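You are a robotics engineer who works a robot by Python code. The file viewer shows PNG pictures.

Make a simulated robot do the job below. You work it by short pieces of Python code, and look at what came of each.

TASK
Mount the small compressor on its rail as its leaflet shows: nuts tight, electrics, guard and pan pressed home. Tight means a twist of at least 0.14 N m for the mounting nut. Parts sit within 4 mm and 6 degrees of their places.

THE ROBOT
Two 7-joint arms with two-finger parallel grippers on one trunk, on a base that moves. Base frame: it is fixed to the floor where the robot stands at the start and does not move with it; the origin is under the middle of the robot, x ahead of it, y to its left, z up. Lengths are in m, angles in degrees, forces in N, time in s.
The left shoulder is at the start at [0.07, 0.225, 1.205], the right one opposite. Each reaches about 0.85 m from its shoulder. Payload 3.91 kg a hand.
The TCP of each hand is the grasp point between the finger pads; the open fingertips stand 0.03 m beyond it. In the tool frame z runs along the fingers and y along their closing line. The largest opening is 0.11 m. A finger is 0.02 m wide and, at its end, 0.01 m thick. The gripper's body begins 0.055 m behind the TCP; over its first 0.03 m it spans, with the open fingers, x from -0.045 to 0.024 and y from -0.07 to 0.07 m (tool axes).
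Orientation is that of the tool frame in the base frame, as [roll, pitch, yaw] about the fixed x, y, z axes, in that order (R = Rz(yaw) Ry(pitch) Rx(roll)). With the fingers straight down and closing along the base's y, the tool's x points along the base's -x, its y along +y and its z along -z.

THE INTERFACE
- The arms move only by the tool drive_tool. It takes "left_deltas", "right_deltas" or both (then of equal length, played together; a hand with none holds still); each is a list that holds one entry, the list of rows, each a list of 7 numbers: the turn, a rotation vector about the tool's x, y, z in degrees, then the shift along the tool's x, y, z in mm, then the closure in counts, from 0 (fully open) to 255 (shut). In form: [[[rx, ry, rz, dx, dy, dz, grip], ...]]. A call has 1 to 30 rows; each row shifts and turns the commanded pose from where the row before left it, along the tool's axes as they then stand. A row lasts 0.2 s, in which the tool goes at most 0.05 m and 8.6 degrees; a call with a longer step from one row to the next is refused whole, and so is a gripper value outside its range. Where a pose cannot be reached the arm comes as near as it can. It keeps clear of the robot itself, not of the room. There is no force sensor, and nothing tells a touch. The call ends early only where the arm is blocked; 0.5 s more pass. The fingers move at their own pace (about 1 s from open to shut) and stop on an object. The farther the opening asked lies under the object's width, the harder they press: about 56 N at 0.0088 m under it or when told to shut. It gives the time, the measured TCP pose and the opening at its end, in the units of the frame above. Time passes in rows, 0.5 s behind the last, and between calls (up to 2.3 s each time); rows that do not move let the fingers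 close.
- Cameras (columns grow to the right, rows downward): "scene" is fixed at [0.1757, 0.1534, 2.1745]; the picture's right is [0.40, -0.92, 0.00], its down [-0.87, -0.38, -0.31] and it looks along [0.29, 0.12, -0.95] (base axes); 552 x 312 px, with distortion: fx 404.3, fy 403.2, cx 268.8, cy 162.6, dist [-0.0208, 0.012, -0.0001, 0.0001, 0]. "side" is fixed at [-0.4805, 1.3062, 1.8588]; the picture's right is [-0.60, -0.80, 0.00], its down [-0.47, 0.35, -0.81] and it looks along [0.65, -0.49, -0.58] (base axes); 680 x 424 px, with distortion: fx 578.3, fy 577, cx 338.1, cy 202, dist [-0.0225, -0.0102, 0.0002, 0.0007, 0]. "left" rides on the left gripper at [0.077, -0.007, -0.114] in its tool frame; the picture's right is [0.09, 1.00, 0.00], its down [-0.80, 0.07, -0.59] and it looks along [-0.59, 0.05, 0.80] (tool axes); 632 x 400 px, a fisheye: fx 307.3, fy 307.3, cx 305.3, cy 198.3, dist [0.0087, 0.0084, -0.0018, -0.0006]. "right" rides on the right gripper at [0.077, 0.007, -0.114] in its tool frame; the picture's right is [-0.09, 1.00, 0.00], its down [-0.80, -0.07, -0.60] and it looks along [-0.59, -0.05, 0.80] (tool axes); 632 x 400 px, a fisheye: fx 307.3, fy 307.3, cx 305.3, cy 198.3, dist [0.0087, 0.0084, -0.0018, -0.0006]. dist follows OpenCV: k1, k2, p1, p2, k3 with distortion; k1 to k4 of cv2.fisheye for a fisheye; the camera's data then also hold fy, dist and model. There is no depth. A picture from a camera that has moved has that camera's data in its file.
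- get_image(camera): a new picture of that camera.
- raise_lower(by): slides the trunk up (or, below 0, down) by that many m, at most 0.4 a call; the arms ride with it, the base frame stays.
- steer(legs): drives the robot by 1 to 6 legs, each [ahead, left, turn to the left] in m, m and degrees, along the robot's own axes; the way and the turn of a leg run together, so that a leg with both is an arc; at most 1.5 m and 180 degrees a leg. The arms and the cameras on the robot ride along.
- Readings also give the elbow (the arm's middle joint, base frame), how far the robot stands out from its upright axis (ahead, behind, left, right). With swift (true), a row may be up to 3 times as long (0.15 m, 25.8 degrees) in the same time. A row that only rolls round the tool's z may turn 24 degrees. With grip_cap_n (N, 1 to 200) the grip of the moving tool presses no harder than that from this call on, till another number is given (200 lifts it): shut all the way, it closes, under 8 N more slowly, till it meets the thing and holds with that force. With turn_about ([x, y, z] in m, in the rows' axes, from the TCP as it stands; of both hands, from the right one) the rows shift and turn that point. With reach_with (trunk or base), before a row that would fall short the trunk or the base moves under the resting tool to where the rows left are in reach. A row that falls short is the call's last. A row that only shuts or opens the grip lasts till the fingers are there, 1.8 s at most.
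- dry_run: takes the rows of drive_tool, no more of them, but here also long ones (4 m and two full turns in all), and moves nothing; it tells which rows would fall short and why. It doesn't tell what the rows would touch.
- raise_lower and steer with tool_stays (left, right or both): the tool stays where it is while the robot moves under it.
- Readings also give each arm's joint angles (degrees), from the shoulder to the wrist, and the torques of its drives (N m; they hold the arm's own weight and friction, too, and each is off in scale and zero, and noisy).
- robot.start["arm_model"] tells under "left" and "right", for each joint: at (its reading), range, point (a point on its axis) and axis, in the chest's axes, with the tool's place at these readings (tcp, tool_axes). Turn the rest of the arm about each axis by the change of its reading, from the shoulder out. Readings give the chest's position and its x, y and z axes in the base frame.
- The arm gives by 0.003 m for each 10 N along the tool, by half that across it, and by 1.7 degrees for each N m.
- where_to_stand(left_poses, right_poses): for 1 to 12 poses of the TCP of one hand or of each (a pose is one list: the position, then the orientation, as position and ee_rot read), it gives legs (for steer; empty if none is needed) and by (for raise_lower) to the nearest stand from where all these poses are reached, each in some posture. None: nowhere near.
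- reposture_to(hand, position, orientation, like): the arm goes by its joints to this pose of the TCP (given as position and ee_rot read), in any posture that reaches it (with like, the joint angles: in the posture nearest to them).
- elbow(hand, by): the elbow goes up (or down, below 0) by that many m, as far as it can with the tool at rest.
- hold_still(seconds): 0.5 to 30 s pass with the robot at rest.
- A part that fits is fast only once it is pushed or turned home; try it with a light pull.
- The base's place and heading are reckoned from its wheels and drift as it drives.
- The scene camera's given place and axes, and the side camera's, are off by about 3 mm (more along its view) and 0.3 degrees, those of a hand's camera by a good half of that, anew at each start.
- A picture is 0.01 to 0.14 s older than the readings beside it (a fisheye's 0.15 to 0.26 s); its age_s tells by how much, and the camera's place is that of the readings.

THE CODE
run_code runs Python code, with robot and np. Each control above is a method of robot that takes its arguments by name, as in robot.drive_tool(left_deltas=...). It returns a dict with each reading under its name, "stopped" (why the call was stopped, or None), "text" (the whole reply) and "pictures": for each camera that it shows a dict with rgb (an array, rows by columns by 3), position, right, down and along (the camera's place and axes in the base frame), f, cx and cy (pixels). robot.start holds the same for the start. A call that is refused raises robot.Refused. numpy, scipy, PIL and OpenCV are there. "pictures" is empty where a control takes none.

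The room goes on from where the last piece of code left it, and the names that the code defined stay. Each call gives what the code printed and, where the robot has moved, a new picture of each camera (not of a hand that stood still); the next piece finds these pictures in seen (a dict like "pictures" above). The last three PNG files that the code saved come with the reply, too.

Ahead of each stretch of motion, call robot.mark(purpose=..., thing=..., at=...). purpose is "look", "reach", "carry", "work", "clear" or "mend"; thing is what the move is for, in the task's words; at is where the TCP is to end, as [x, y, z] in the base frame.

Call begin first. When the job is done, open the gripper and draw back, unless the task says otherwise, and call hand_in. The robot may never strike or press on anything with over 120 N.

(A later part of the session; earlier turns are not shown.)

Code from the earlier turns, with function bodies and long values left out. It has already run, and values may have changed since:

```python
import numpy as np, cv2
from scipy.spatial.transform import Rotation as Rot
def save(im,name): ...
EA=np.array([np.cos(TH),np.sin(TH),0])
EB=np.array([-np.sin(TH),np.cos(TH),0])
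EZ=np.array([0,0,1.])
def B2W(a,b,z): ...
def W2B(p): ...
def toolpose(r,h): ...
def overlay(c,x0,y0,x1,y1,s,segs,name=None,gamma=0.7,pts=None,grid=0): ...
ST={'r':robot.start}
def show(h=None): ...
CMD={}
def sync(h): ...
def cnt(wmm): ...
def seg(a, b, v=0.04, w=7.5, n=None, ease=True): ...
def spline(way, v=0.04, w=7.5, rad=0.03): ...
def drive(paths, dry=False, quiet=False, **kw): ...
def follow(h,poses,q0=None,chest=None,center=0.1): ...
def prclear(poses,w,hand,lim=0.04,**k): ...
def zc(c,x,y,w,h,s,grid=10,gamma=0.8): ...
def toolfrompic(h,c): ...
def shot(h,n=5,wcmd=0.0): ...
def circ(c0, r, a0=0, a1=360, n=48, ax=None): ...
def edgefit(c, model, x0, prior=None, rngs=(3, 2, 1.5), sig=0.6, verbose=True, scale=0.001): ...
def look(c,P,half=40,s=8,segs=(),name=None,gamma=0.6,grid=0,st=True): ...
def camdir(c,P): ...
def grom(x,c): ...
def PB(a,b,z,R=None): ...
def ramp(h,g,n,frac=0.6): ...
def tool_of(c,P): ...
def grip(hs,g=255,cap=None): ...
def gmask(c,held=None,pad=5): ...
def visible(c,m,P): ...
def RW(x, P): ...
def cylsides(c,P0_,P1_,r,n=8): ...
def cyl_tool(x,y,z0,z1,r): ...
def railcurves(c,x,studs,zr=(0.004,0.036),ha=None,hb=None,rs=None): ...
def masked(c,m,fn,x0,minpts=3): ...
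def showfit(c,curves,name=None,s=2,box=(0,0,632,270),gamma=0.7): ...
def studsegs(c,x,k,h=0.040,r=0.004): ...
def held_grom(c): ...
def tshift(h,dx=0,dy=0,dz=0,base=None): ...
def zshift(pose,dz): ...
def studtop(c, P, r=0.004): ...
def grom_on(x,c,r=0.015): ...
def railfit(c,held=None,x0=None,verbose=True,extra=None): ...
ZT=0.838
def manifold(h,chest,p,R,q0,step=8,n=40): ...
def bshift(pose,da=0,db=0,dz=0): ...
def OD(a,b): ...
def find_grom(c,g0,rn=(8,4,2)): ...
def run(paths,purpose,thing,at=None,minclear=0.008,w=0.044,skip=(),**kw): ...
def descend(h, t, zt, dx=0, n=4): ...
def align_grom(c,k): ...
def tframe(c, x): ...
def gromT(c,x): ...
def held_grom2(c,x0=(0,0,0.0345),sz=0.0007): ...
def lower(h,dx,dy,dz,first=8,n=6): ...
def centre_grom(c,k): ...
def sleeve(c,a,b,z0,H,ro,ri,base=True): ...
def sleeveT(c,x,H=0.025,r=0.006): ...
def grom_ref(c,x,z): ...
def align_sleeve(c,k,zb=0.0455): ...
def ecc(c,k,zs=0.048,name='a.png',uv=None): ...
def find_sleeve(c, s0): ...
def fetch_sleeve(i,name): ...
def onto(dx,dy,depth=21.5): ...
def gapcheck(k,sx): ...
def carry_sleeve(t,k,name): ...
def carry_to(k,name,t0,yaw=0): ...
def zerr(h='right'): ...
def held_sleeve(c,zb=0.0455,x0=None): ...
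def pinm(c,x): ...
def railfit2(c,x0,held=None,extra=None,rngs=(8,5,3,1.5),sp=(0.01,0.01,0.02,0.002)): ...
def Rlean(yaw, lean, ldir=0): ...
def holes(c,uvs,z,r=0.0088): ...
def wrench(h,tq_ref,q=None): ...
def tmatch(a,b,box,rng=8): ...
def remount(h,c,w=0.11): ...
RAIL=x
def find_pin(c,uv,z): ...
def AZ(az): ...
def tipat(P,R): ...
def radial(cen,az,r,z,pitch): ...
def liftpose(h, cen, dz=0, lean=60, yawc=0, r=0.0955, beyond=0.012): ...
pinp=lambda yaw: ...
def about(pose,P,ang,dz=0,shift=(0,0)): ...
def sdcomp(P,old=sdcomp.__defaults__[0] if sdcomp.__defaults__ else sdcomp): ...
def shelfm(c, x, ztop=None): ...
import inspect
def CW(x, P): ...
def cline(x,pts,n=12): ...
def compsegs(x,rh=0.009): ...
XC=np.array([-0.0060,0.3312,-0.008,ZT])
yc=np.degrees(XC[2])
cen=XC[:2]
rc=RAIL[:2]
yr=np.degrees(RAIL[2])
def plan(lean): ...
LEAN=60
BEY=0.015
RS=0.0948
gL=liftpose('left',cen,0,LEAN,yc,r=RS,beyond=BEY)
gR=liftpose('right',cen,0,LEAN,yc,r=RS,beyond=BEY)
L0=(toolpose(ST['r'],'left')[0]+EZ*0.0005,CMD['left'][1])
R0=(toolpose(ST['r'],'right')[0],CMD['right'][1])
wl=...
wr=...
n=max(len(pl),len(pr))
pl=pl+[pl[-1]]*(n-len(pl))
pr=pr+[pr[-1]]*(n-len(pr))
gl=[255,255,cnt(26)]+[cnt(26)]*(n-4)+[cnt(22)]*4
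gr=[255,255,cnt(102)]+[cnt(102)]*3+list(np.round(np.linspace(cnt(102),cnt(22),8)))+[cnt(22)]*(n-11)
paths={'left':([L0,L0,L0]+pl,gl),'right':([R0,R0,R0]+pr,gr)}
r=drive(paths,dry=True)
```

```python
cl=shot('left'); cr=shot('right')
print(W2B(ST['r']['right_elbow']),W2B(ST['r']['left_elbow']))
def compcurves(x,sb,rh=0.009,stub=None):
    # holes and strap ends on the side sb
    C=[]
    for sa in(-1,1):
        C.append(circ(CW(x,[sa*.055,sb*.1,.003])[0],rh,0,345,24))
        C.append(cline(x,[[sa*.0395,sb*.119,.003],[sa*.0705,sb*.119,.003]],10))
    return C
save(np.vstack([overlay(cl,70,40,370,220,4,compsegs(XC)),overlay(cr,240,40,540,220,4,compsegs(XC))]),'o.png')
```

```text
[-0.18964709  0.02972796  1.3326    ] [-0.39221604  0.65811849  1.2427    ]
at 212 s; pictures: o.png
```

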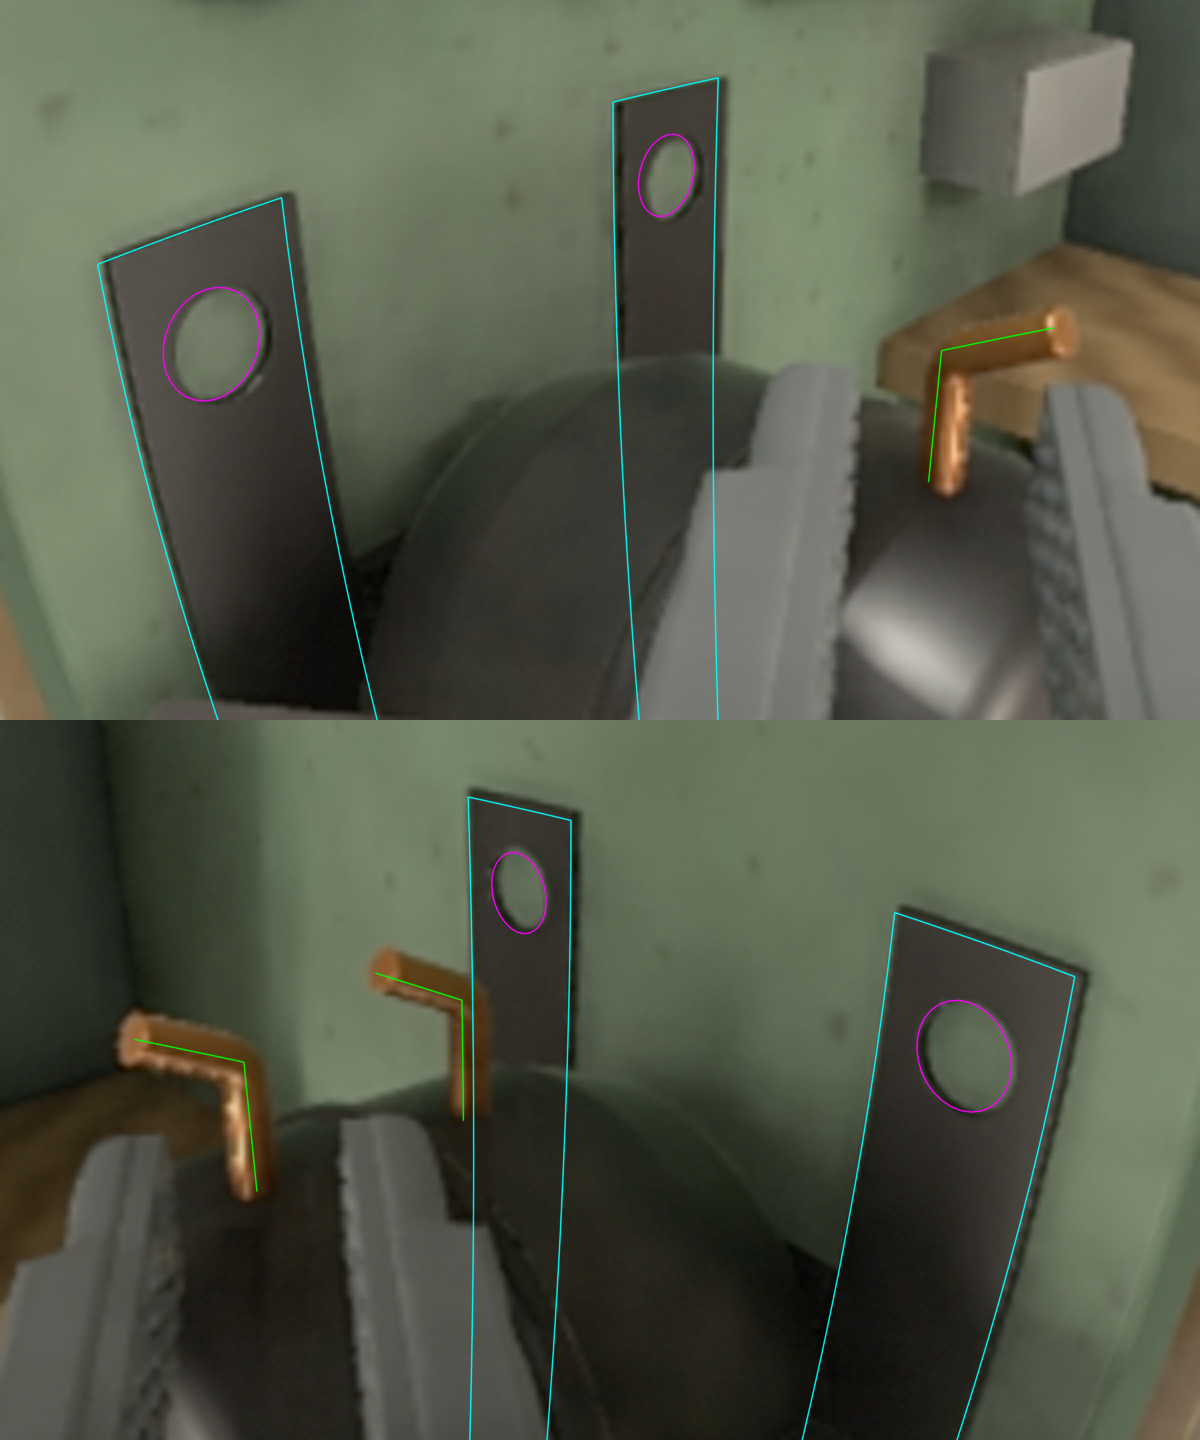

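```python
def tubem(c,x,sb,z=0.101,r=0.0036):
    p0=CW(x,[0,sb*.088,z])[0]; p1=CW(x,[0,sb*.101,z])[0]
    return cylsides(c,p0,p1,r,10)
def strapm(x,sb,rh=0.009,sas=(-1,1),side=.085):
    C=[]
    for sa in sas:
        C.append(circ(CW(x,[sa*.055,sb*.1,.003])[0],rh,0,345,24))
        C.append(cline(x,[[sa*.040,sb*.119,.003],[sa*.070,sb*.119,.003]],10))
        C.append(cline(x,[[sa*.055+.0165,sb*side,.003],[sa*.055+.0165,sb*.117,.003]],10))
    return C
fits={}
for h,c,sb in(('left',cl,1),('right',cr,-1)):
    y=edgefit(c,lambda y:strapm(np.r_[y[:3],ZT],sb,y[3]),np.r_[XC[:3],0.009],rngs=(4,3,1.5),verbose=True); print(h,(y*1000).round(2))
    x=np.r_[y[:3],ZT]; fits[h]=x
    z=edgefit(c,lambda z:tubem(c,x+np.r_[0,0,0,z[0]],sb,r=z[1]),[0,0.0036],rngs=(4,3,1.5),verbose=True); print(' stub dz,r',z*1000)
    print(' stub in tool',(tool_of(c,CW(x,[0,sb*RS,.101+z[0]])[0])*1000).round(2),' shell root',(tool_of(c,CW(x,[0,sb*.0825,.101+z[0]])[0])*1000).round(2))
    print(' cmd',(W2B(CMD[h][0])*1000).round(1),'meas',(W2B(c['tool'][0])*1000).round(1), 'p1,p2',c['p1'],c['p2'])
save(np.vstack([overlay(cl,70,40,370,220,4,compsegs(fits['left'])),overlay(cr,240,40,540,220,4,compsegs(fits['right']))]),'o.png')
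```

```text
fit rms px 0.75 used [19, 10, 10, 24, 10, 10]
left [ -4.49 331.29 -17.24   7.86]
  fit rms px 0.37 used [8, 10]
 stub dz,r [-0.157994    2.69556154]
 stub in tool [-3.61  0.34 49.43]  shell root [-15.91   0.24  49.28]
 cmd [-47.7 426.3 963.5] meas [-45.8 429.8 963.2] p1,p2 [0.38556457 0.58698312 0.96375053] [0.3845 0.5863 0.9627]
  fit rms px 0.69 used [19, 10, 10, 23, 10, 10]
right [ -6.01 329.24 -13.46   7.94]
  fit rms px 0.35 used [10, 8]
 stub dz,r [-0.08956645  2.65003626]
 stub in tool [ 3.92 -1.18 48.33]  shell root [-8.38 -1.23 48.34]
 cmd [-49.2 236.7 963.5] meas [-49.7 238.9 962.1] p1,p2 [0.44469372 0.40554062 0.96236792] [0.4479 0.406  0.9618]
at 212 s; pictures: o.png
```

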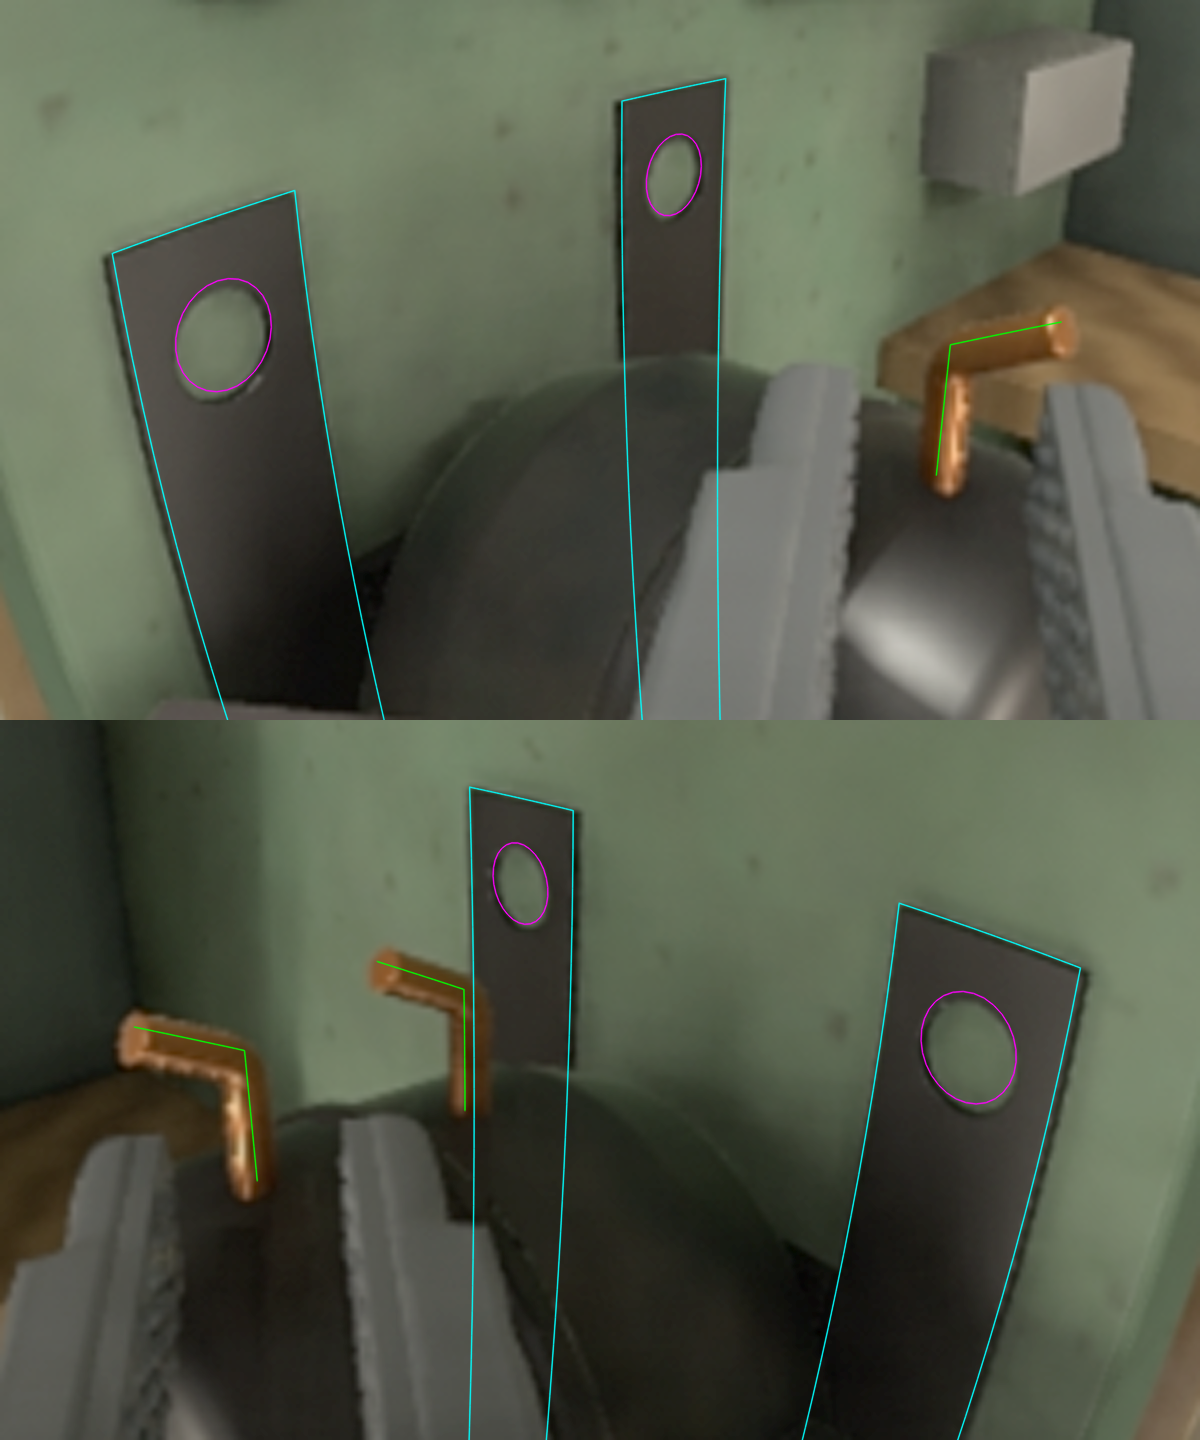

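```python
def entry(h,dx,dy,dz,n=5):
    a=tshift(h,dx,dy,dz*0.3); b=tshift(h,dx,dy,dz); return [a]+seg(a,b,n=n-1)
paths={'left':(entry('left',-3.4,0.3,34.2),None),'right':(entry('right',2.4,-1.0,33.6),None)}
drive(paths,dry=True)
robot.mark(purpose='reach',thing='compressor (pipe stubs, both hands)',at=paths['right'][0][-1][0].round(4).tolist())
drive(paths)
cl=shot('left'); cr=shot('right')
save(np.hstack([zc(cl,230,100,160,140,4),zc(cr,230,100,160,140,4)]),'o.png')
for h,c,sb in(('left',cl,1),('right',cr,-1)): print(h,(tool_of(c,CW(XC,[0,sb*RS,.101])[0])*1000).round(1))
```

```text
dry: every row is in reach
left abz [-17.1 423.9 945.1] err [ 0.9  1.2 -1.6] [-0.    0.26 -0.15] w 22.5 q [22, 45, -80, 90, 37, -34, -31] tq [8.8, 4.43, 5.53, 5.94, 1.38, 0.42, -0.03]
right abz [-18.9 235.6 947. ] err [ 0.7  1.4 -0.6] [-0.    0.27 -0.07] w 21.5 q [72, -6, -139, 74, -33, -66, 81] tq [17.64, -1.9, 7.55, 0.79, 0.25, -0.82, 0.15]
left [ 1.8  0.1 13.3]
right [-1.2  0.8 14. ]
at 214 s; pictures: scene, right, left, side, o.png
```

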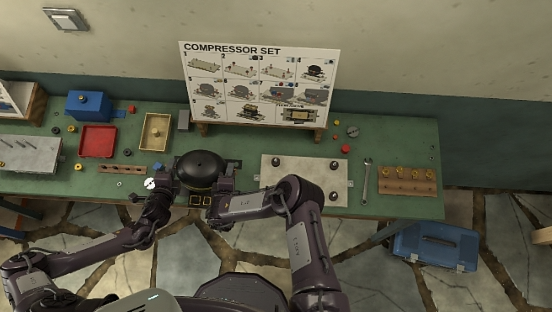

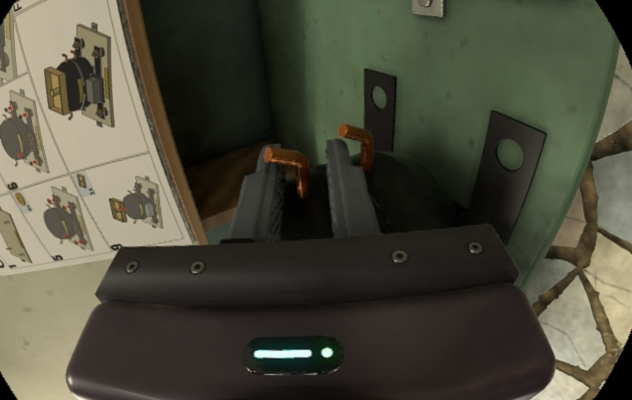

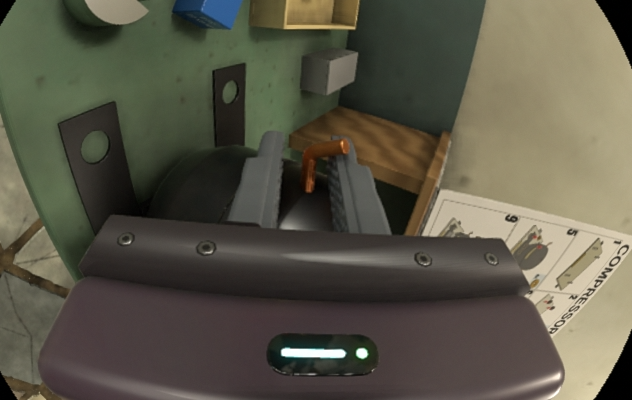

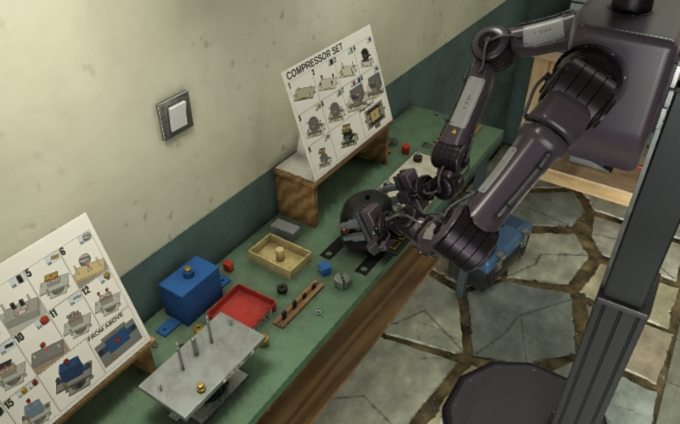

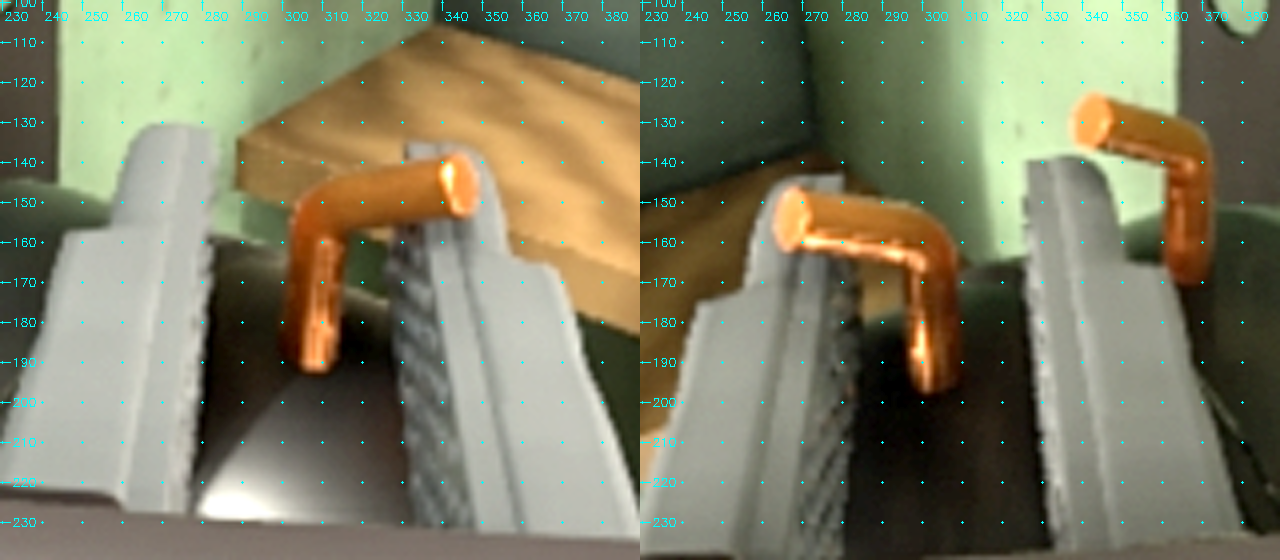

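```python
grip(['left','right'],255)
TQ0={h:np.array(ST['r'][h+'_joint torques']) for h in CMD}; GP={h:CMD[h] for h in CMD}; M0={h:toolpose(ST['r'],h) for h in CMD}
if all(0.003<ST['r'][h+'_width']<0.012 for h in CMD):
    robot.mark(purpose='carry',thing='compressor',at=liftpose('right',rc,0.029,LEAN,yr)[0].round(4).tolist())
    drive({h:(seg(CMD[h],zshift(CMD[h],32),n=8),None) for h in CMD})
    for h in CMD: print(h,wrench(h,TQ0[h]).round(1))
    show()
```

```text
left abz [-14.9 424.4 948.1] err [3.1 1.7 1.4] [-0.22  0.23  2.41] w 9.1 q [23, 45, -80, 90, 37, -34, -34] tq [4.8, 4.72, 3.67, 3.96, 0.72, -0.52, 1.38]
right abz [-18.5 235.5 948.1] err [1.2 1.4 0.5] [ 0.01  0.55 -2.34] w 9.2 q [72, -7, -139, 74, -34, -66, 79] tq [13.31, -0.74, 5.69, 1.23, 0.78, 0.18, 1.03]
left abz [-17.5 425.  966. ] err [  0.4   2.3 -12.7] [1.28 0.19 2.09] w 8.9 q [23, 48, -79, 96, 36, -37, -34] tq [16.91, 6.24, 13.62, 8.72, 5.3, 1.49, 0.87]
right abz [-19.5 235.9 969.5] err [  0.1   1.8 -10.1] [-1.29  0.91 -2.71] w 9.1 q [74, -3, -134, 80, -39, -68, 79] tq [28.62, -0.54, 14.58, -2.55, 1.19, -4.06, 1.01]
left [ 2.   3.2 25.6]
right [ 5.1  0.6 30.3]
left abz [-17.5 425.  966. ] rot [-91.4  -1.9 -58.7] w 8.9 q [22.9, 48.4, -78.9, 96.0, 35.7, -37.4, -34.3] tq [16.91, 6.24, 13.62, 8.72, 5.3, 1.49, 0.87]
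right abz [-19.5 235.9 969.5] rot [90.1 -2.8 58.7] w 9.1 q [73.9, -3.1, -133.6, 79.6, -38.6, -67.9, 78.7] tq [28.62, -0.54, 14.58, -2.55, 1.19, -4.06, 1.01]
t 220.9 chest [-527.  222. 1440.] head [-0.0091, 0.2196, 19.8]
at 221 s; pictures: scene, right, left, side
```

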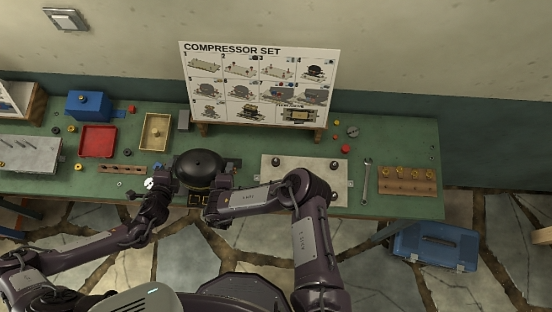

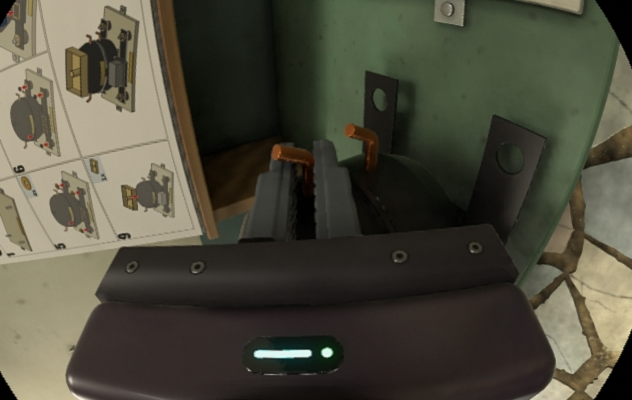

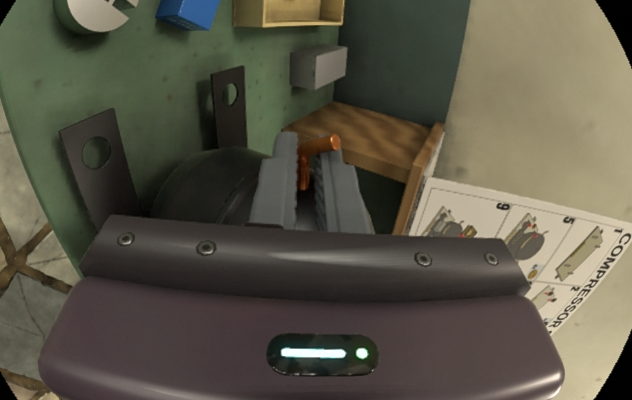

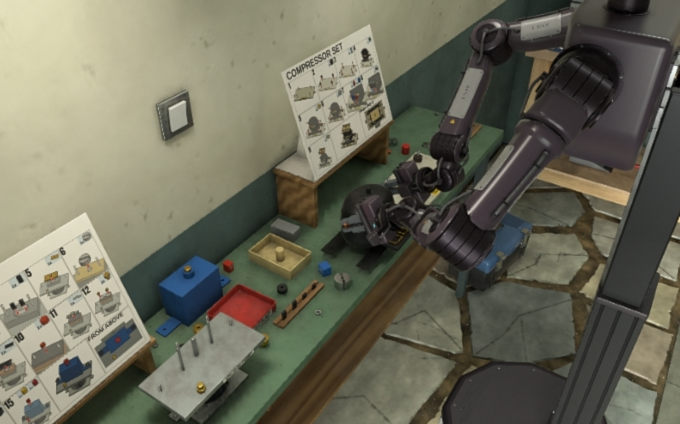

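```python
cl0,cr0=cl,cr
cl=shot('left'); cr=shot('right')
EM=np.c_[EA,EB,EZ]
def CW6(x,P):
    # x: a,b,z of the feet's centre, turns about z, a, b (rad)
    Rm=Rot.from_euler('ZXY',x[3:6]).as_matrix(); P=np.atleast_2d(np.array(P,float))
    return B2W(x[0],x[1],x[2])+(P@Rm.T)@EM.T
def strap6(c,x,sb,rh=0.009,th=0.003,sas=(-1,1),hw=0.0165,L=0.119,side=0.092):
    C=[]; cam=(c['position']-B2W(*x[:3]))@EM
    for sa in sas:
        h0=np.array([sa*.055,sb*.1]); d=np.arctan2(*(cam[:2]-h0)[::-1])
        for z,a0 in((th,d),(0,d+np.pi)):
            t=a0+np.radians(np.linspace(-62,62,10)); C.append(CW6(x,np.c_[h0[0]+rh*np.cos(t),h0[1]+rh*np.sin(t),z+0*t]))
        C.append(CW6(x,np.linspace([sa*.055-hw+.002,sb*L,0],[sa*.055+hw-.002,sb*L,0],10)))
        for e in(-1,1):
            a=sa*.055+e*hw; z=0 if (cam[0]-a)*e>0 else th
            C.append(CW6(x,np.linspace([a,sb*side,z],[a,sb*(L-.002),z],8)))
    return C
X0=np.r_[XC[0],XC[1],ZT,XC[2],0,0]
for h,c,sb in(('left',cl0,1),('right',cr0,-1)):
    y=edgefit(c,lambda y:strap6(c,np.r_[y[0],y[1],ZT,y[2],0,0],sb,y[3],hw=y[4],L=y[5]),np.r_[XC[:3],0.009,.0165,.119],rngs=(4,3,1.5)); print(h,(y*1000).round(2))
    globals()['y0'+h]=y
ims=[]
for h,c,sb,bx in(('left',cl0,1,(40,50,280,180)),('right',cr0,-1,(330,50,570,180))):
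    y=globals()['y0'+h]; ims.append(overlay(c,*bx,5,[(k,(255,0,255)) for k in strap6(c,np.r_[y[0],y[1],ZT,y[2],0,0],sb,y[3],hw=y[4],L=y[5])]))
save(np.vstack(ims),'o.png')
```

```text
fit rms px 0.5 used [10, 10, 10, 8, 8, 10, 9, 10, 1, 8]
left [ -5.28 327.87 -13.99   9.2   17.12 120.18]
  fit rms px 0.52 used [10, 10, 10, 8, 8, 7, 4, 10, 0, 7]
right [ -4.38 331.79 -10.9    9.25  17.3  120.31]
at 224 s; pictures: o.png
```

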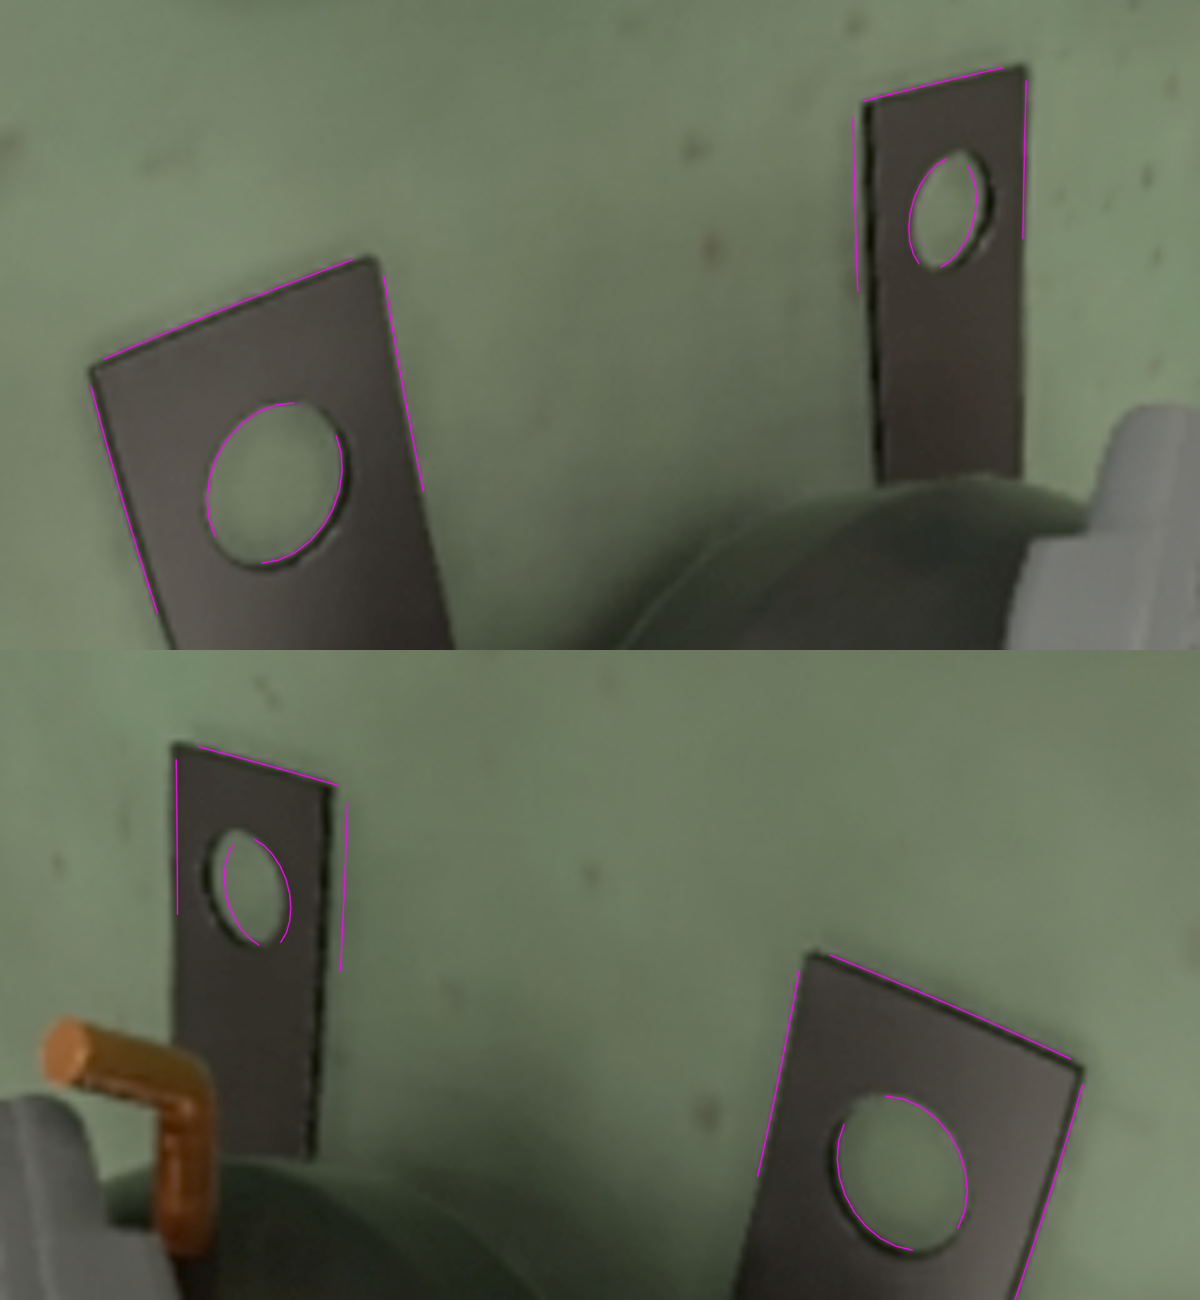

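```python
ims=[]
for h,c,sb,bx in(('left',cl0,1,(40,50,280,180)),('right',cr0,-1,(330,50,570,180))):
    m=lambda y:strap6(c,np.r_[y[0],y[1],y[6],y[2],0,0],sb,y[3],hw=y[4],L=y[5],th=y[7])
    y=edgefit(c,m,np.r_[XC[:3],0.009,.0165,.119,ZT+0.002,.002],rngs=(5,4,3,1.5)); print(h,(y*1000).round(2))
    globals()['y0'+h]=y; ims.append(overlay(c,*bx,5,[(k,(255,0,255)) for k in m(y)]))
save(np.vstack(ims),'o.png')
```

```text
fit rms px 0.12 used [10, 10, 10, 8, 8, 10, 10, 10, 8, 8]
left [ -6.03 328.79 -13.52   8.86  17.   120.03 840.43   1.94]
  fit rms px 0.13 used [10, 10, 10, 8, 8, 10, 10, 10, 8, 8]
right [ -5.5  330.13 -12.11   8.84  17.09 119.97 841.81   1.77]
at 224 s; pictures: o.png
```

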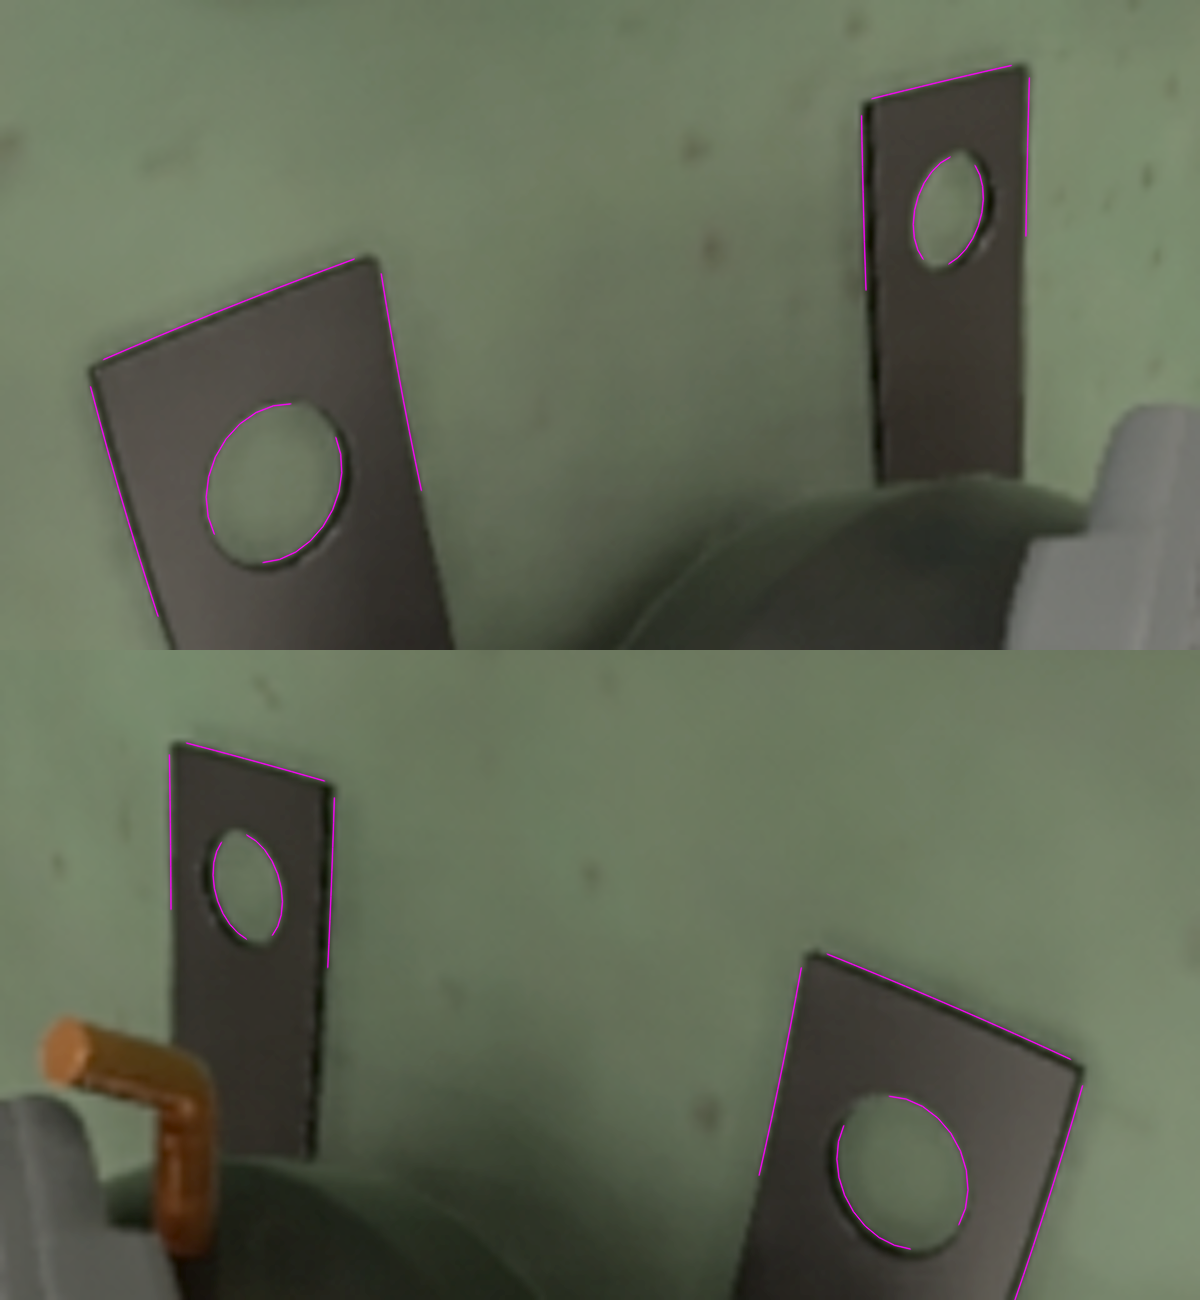

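```python
SP=dict(rh=0.00885,hw=0.017,L=0.120,th=0.0019)
REL={}
def comp_in_tool(c,x):
    p,R=c['tool']; Rm=EM@Rot.from_euler('ZXY',x[3:6]).as_matrix(); return R.T@(B2W(*x[:3])-p),R.T@Rm
def comp_from_tool(c,rel):
    p,R=c['tool']; return np.r_[W2B(p+R@rel[0]),Rot.from_matrix(EM.T@R@rel[1]).as_euler('ZXY')]
for h,c in(('left',cl0),('right',cr0)):
    y=globals()['y0'+h]; REL[h]=comp_in_tool(c,np.r_[y[0],y[1],y[6],y[2],0,0])
def compfit(h,c,x0=None,rngs=(6,4,3,1.5),sp=(.01,.01,.01,.05,.03,.05),**k):
    sb=1 if h=='left' else -1; x0=comp_from_tool(c,REL[h]) if x0 is None else x0
    m=lambda x:strap6(c,x,sb,**{**SP,**k}); x=edgefit(c,m,x0,prior=lambda x:(x-x0)/np.array(sp),rngs=rngs)
    H=[W2B(p) for p in CW6(x,[[-.055,sb*.1,0],[.055,sb*.1,0]])]
    print(h,(x[:3]*1000).round(1),np.degrees(x[3:]).round(2),'holes',(np.array(H)*1000).round(1).tolist()); return x,m(x),np.array(H)
BX={'left':(40,40,280,190),'right':(330,40,570,190)}
ims=[]; XH={}
for h,c in(('left',cl),('right',cr)):
    x0=comp_from_tool(c,REL[h]); x0[3:]=[-0.013,0,0]; x0[:2]=[-0.006,0.33]
    x,m,H=compfit(h,c,x0,rngs=(9,6,4,3,1.5)); XH[h]=x; ims.append(overlay(c,*BX[h],4,[(k,(255,0,255)) for k in m]))
save(np.vstack(ims),'o.png'); show()
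```

```text
fit rms px 0.46 used [10, 7, 10, 8, 8, 8, 10, 10, 8, 8]
left [ -5.9 327.7 857.1] [-0.48 -1.13 -1.13] holes [[-60.0, 428.2, 854.0], [50.0, 427.3, 856.2]]
  fit rms px 0.27 used [9, 10, 10, 8, 8, 10, 10, 10, 7, 8]
right [ -6.2 330.  858.5] [-1.01 -0.08 -1.26] holes [[-63.0, 231.0, 857.4], [47.0, 229.1, 859.8]]
left abz [-17.5 425.  966. ] rot [-91.4  -1.9 -58.7] w 8.9 q [22.9, 48.4, -78.9, 96.0, 35.7, -37.4, -34.3] tq [16.91, 6.24, 13.62, 8.72, 5.3, 1.49, 0.87]
right abz [-19.5 235.9 969.5] rot [90.1 -2.8 58.7] w 9.1 q [73.9, -3.1, -133.6, 79.6, -38.6, -67.9, 78.7] tq [28.62, -0.54, 14.58, -2.55, 1.19, -4.06, 1.01]
t 220.9 chest [-527.  222. 1440.] head [-0.0091, 0.2196, 19.8]
at 224 s; pictures: o.png
```

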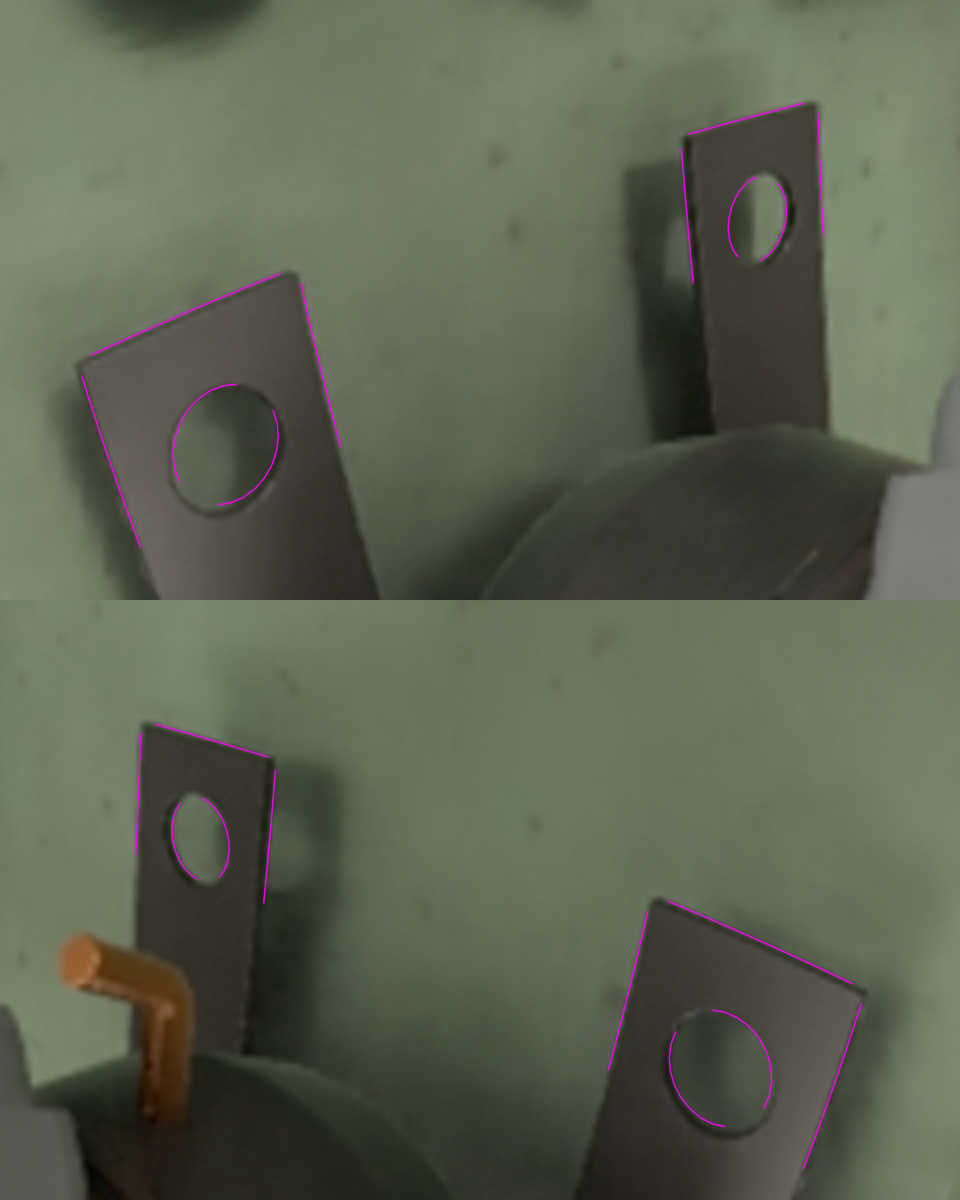

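```python
def rigid(pose,P,rv,d):
    # turn about the point P by the bench-axes rotation vector rv (deg), then shift by d (mm, bench axes)
    Rm=Rot.from_rotvec(EM@np.radians(rv)).as_matrix(); return (P+Rm@(pose[0]-P)+EM@np.array(d)/1000.,Rm@pose[1])
Pc=B2W(-0.006,0.329,0.857); D=np.array([RAIL[0]+0.006,RAIL[1]-0.329])*1000; print(D)
N=30; s=np.arange(1,N+1)/N
sm=lambda u:np.clip(u,0,1)**2*(3-2*np.clip(u,0,1))
ul=sm((s-0.08)/0.92); uz=sm(s/0.3); ur=sm(s/0.6)
paths={h:([rigid(CMD[h],Pc,np.array([0.6,1.2,0.4])*ur[i],[D[0]*ul[i],D[1]*ul[i],61*uz[i]]) for i in range(N)],None) for h in('left','right')}
print([(round(D[1]*ul[i]),round(61*uz[i])) for i in range(N)])
r=drive(paths,dry=True); print(r['text'])
for h in paths: print(h); print(np.round(follow(h,paths[h][0],center=0.0)[2::3],0))
```

```text
[   4.80150945 -336.3561381 ]
[(0, 2), (0, 8), (0, 16), (-3, 25), (-8, 36), (-16, 45), (-25, 53), (-36, 59), (-49, 61), (-62, 61), (-78, 61), (-94, 61), (-111, 61), (-128, 61), (-146, 61), (-165, 61), (-183, 61), (-201, 61), (-219, 61), (-236, 61), (-252, 61), (-268, 61), (-282, 61), (-296, 61), (-307, 61), (-317, 61), (-325, 61), (-331, 61), (-335, 61), (-336, 61)]
dry: every row is in reach
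every row is in reach
left
[[ 23.  51. -78. 101.  36. -39. -34.   0.   0.]
 [ 24.  51. -77. 106.  36. -44. -36.   0.   0.]
 [ 26.  47. -78. 107.  39. -49. -41.   0.   0.]
 [ 28.  39. -81. 104.  45. -53. -47.   0.   0.]
 [ 30.  29. -84.  99.  52. -56. -53.   0.   0.]
 [ 33.  19. -87.  91.  57. -59. -56.   0.   0.]
 [ 34.   9. -89.  83.  59. -61. -57.   0.   0.]
 [ 35.   1. -90.  75.  59. -61. -56.   0.   0.]
 [ 35.  -5. -90.  69.  58. -61. -55.   0.   0.]
 [ 35.  -7. -90.  66.  57. -61. -54.   0.   0.]]
right
[[  77.   -0. -132.   85.  -39.  -70.   80.    0.    0.]
 [  80.    5. -129.   92.  -42.  -71.   81.    0.    0.]
 [  85.    9. -132.   98.  -41.  -70.   82.    0.    0.]
 [  92.   11. -142.  103.  -33.  -68.   84.    0.    0.]
 [  97.   17. -147.  108.  -12.  -67.   70.   46.    5.]
 [  87.   40. -147.  109.   27.  -59.   18.    4.    0.]
 [  86.   50. -147.  109.   32.  -51.    9.    0.    0.]
 [  86.   58. -147.  107.   33.  -44.    6.    0.    0.]
 [  86.   62. -147.  106.   32.  -39.    5.    0.    0.]
 [  87.   64. -147.  106.   31.  -37.    5.    0.    0.]]
at 226 s; pictures: scene, side
```

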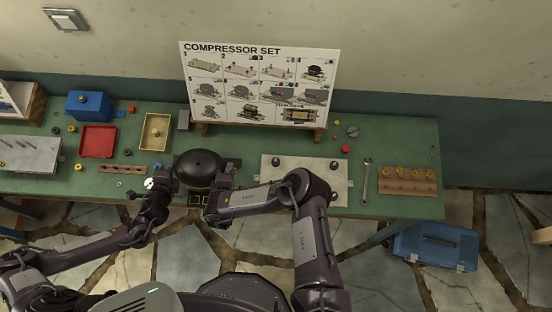

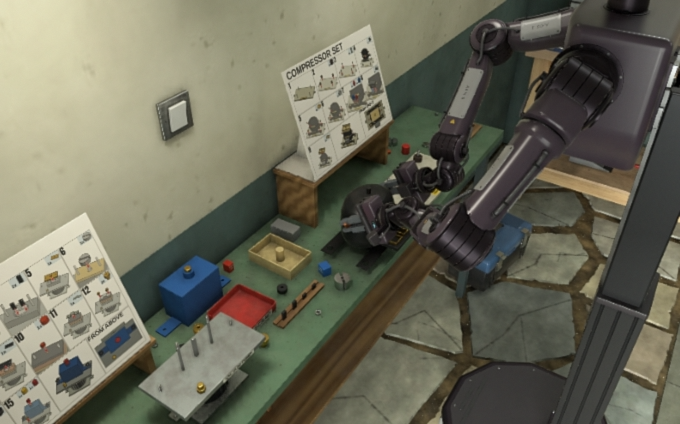

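```python
N=13; s=np.arange(1,N+1)/N
ul=sm((s-0.2)/0.8); uz=sm(s/0.8); ur=sm(s)
paths={h:([rigid(CMD[h],Pc,np.array([0.6,1.2,0.4])*ur[i],[D[0]*ul[i],-50*ul[i],62*uz[i]]) for i in range(N)],None) for h in('left','right')}
r=drive(paths,dry=True)
robot.mark(purpose='carry',thing='compressor',at=liftpose('right',rc,0.029,LEAN,yr)[0].round(4).tolist())
drive(paths)
cl=shot('left'); cr=shot('right'); ims=[]
for h,c in(('left',cl),('right',cr)):
    x0=comp_from_tool(c,REL[h]); x0[3:]=[-0.006,0,0]; x0[:2]=[-0.001,0.279]
    x,m,H=compfit(h,c,x0,rngs=(9,6,4,3,1.5)); XH[h]=x; ims.append(overlay(c,*BX[h],4,[(k,(255,0,255)) for k in m]))
save(np.vstack(ims),'o.png'); show()
```

```text
dry: every row is in reach
left abz [ -10.2  372.3 1028.2] err [  1.    1.  -13.7] [1.18 0.52 2.16] w 8.9 q [28, 46, -79, 105, 37, -51, -41] tq [17.63, 4.88, 14.71, 10.03, 4.87, 1.94, 1.06]
right abz [ -12.   184.8 1029.7] err [ -0.4   2.1 -11.1] [-1.09  1.04 -2.64] w 9.1 q [85, 8, -132, 96, -42, -67, 80] tq [29.6, 2.0, 16.78, -2.28, 0.9, -3.92, 1.04]
  fit rms px 0.22 used [10, 10, 10, 5, 8, 10, 10, 10, 8, 8]
left [ -0.3 278.  920.9] [-0.43 -0.01 -0.2 ] holes [[-54.5, 378.4, 920.6], [55.5, 377.6, 921.0]]
  fit rms px 0.2 used [10, 10, 10, 8, 8, 10, 10, 10, 8, 8]
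right [ -0.8 278.7 922. ] [-0.47 -0.23 -0.41] holes [[-56.6, 179.1, 922.1], [53.4, 178.2, 922.8]]
left abz [ -10.2  372.3 1028.2] rot [-90.8  -2.7 -57.6] w 8.9 q [27.8, 45.9, -79.1, 105.3, 36.9, -50.7, -40.6] tq [17.63, 4.88, 14.71, 10.03, 4.87, 1.94, 1.06]
right abz [ -12.   184.8 1029.7] rot [90.4 -2.2 57.7] w 9.1 q [84.7, 8.2, -132.0, 96.2, -41.6, -67.4, 80.2] tq [29.6, 2.0, 16.78, -2.28, 0.9, -3.92, 1.04]
t 230.8 chest [-525.  220. 1440.] head [-0.009, 0.2197, 19.8]
at 232 s; pictures: scene, right, left, side, o.png
```

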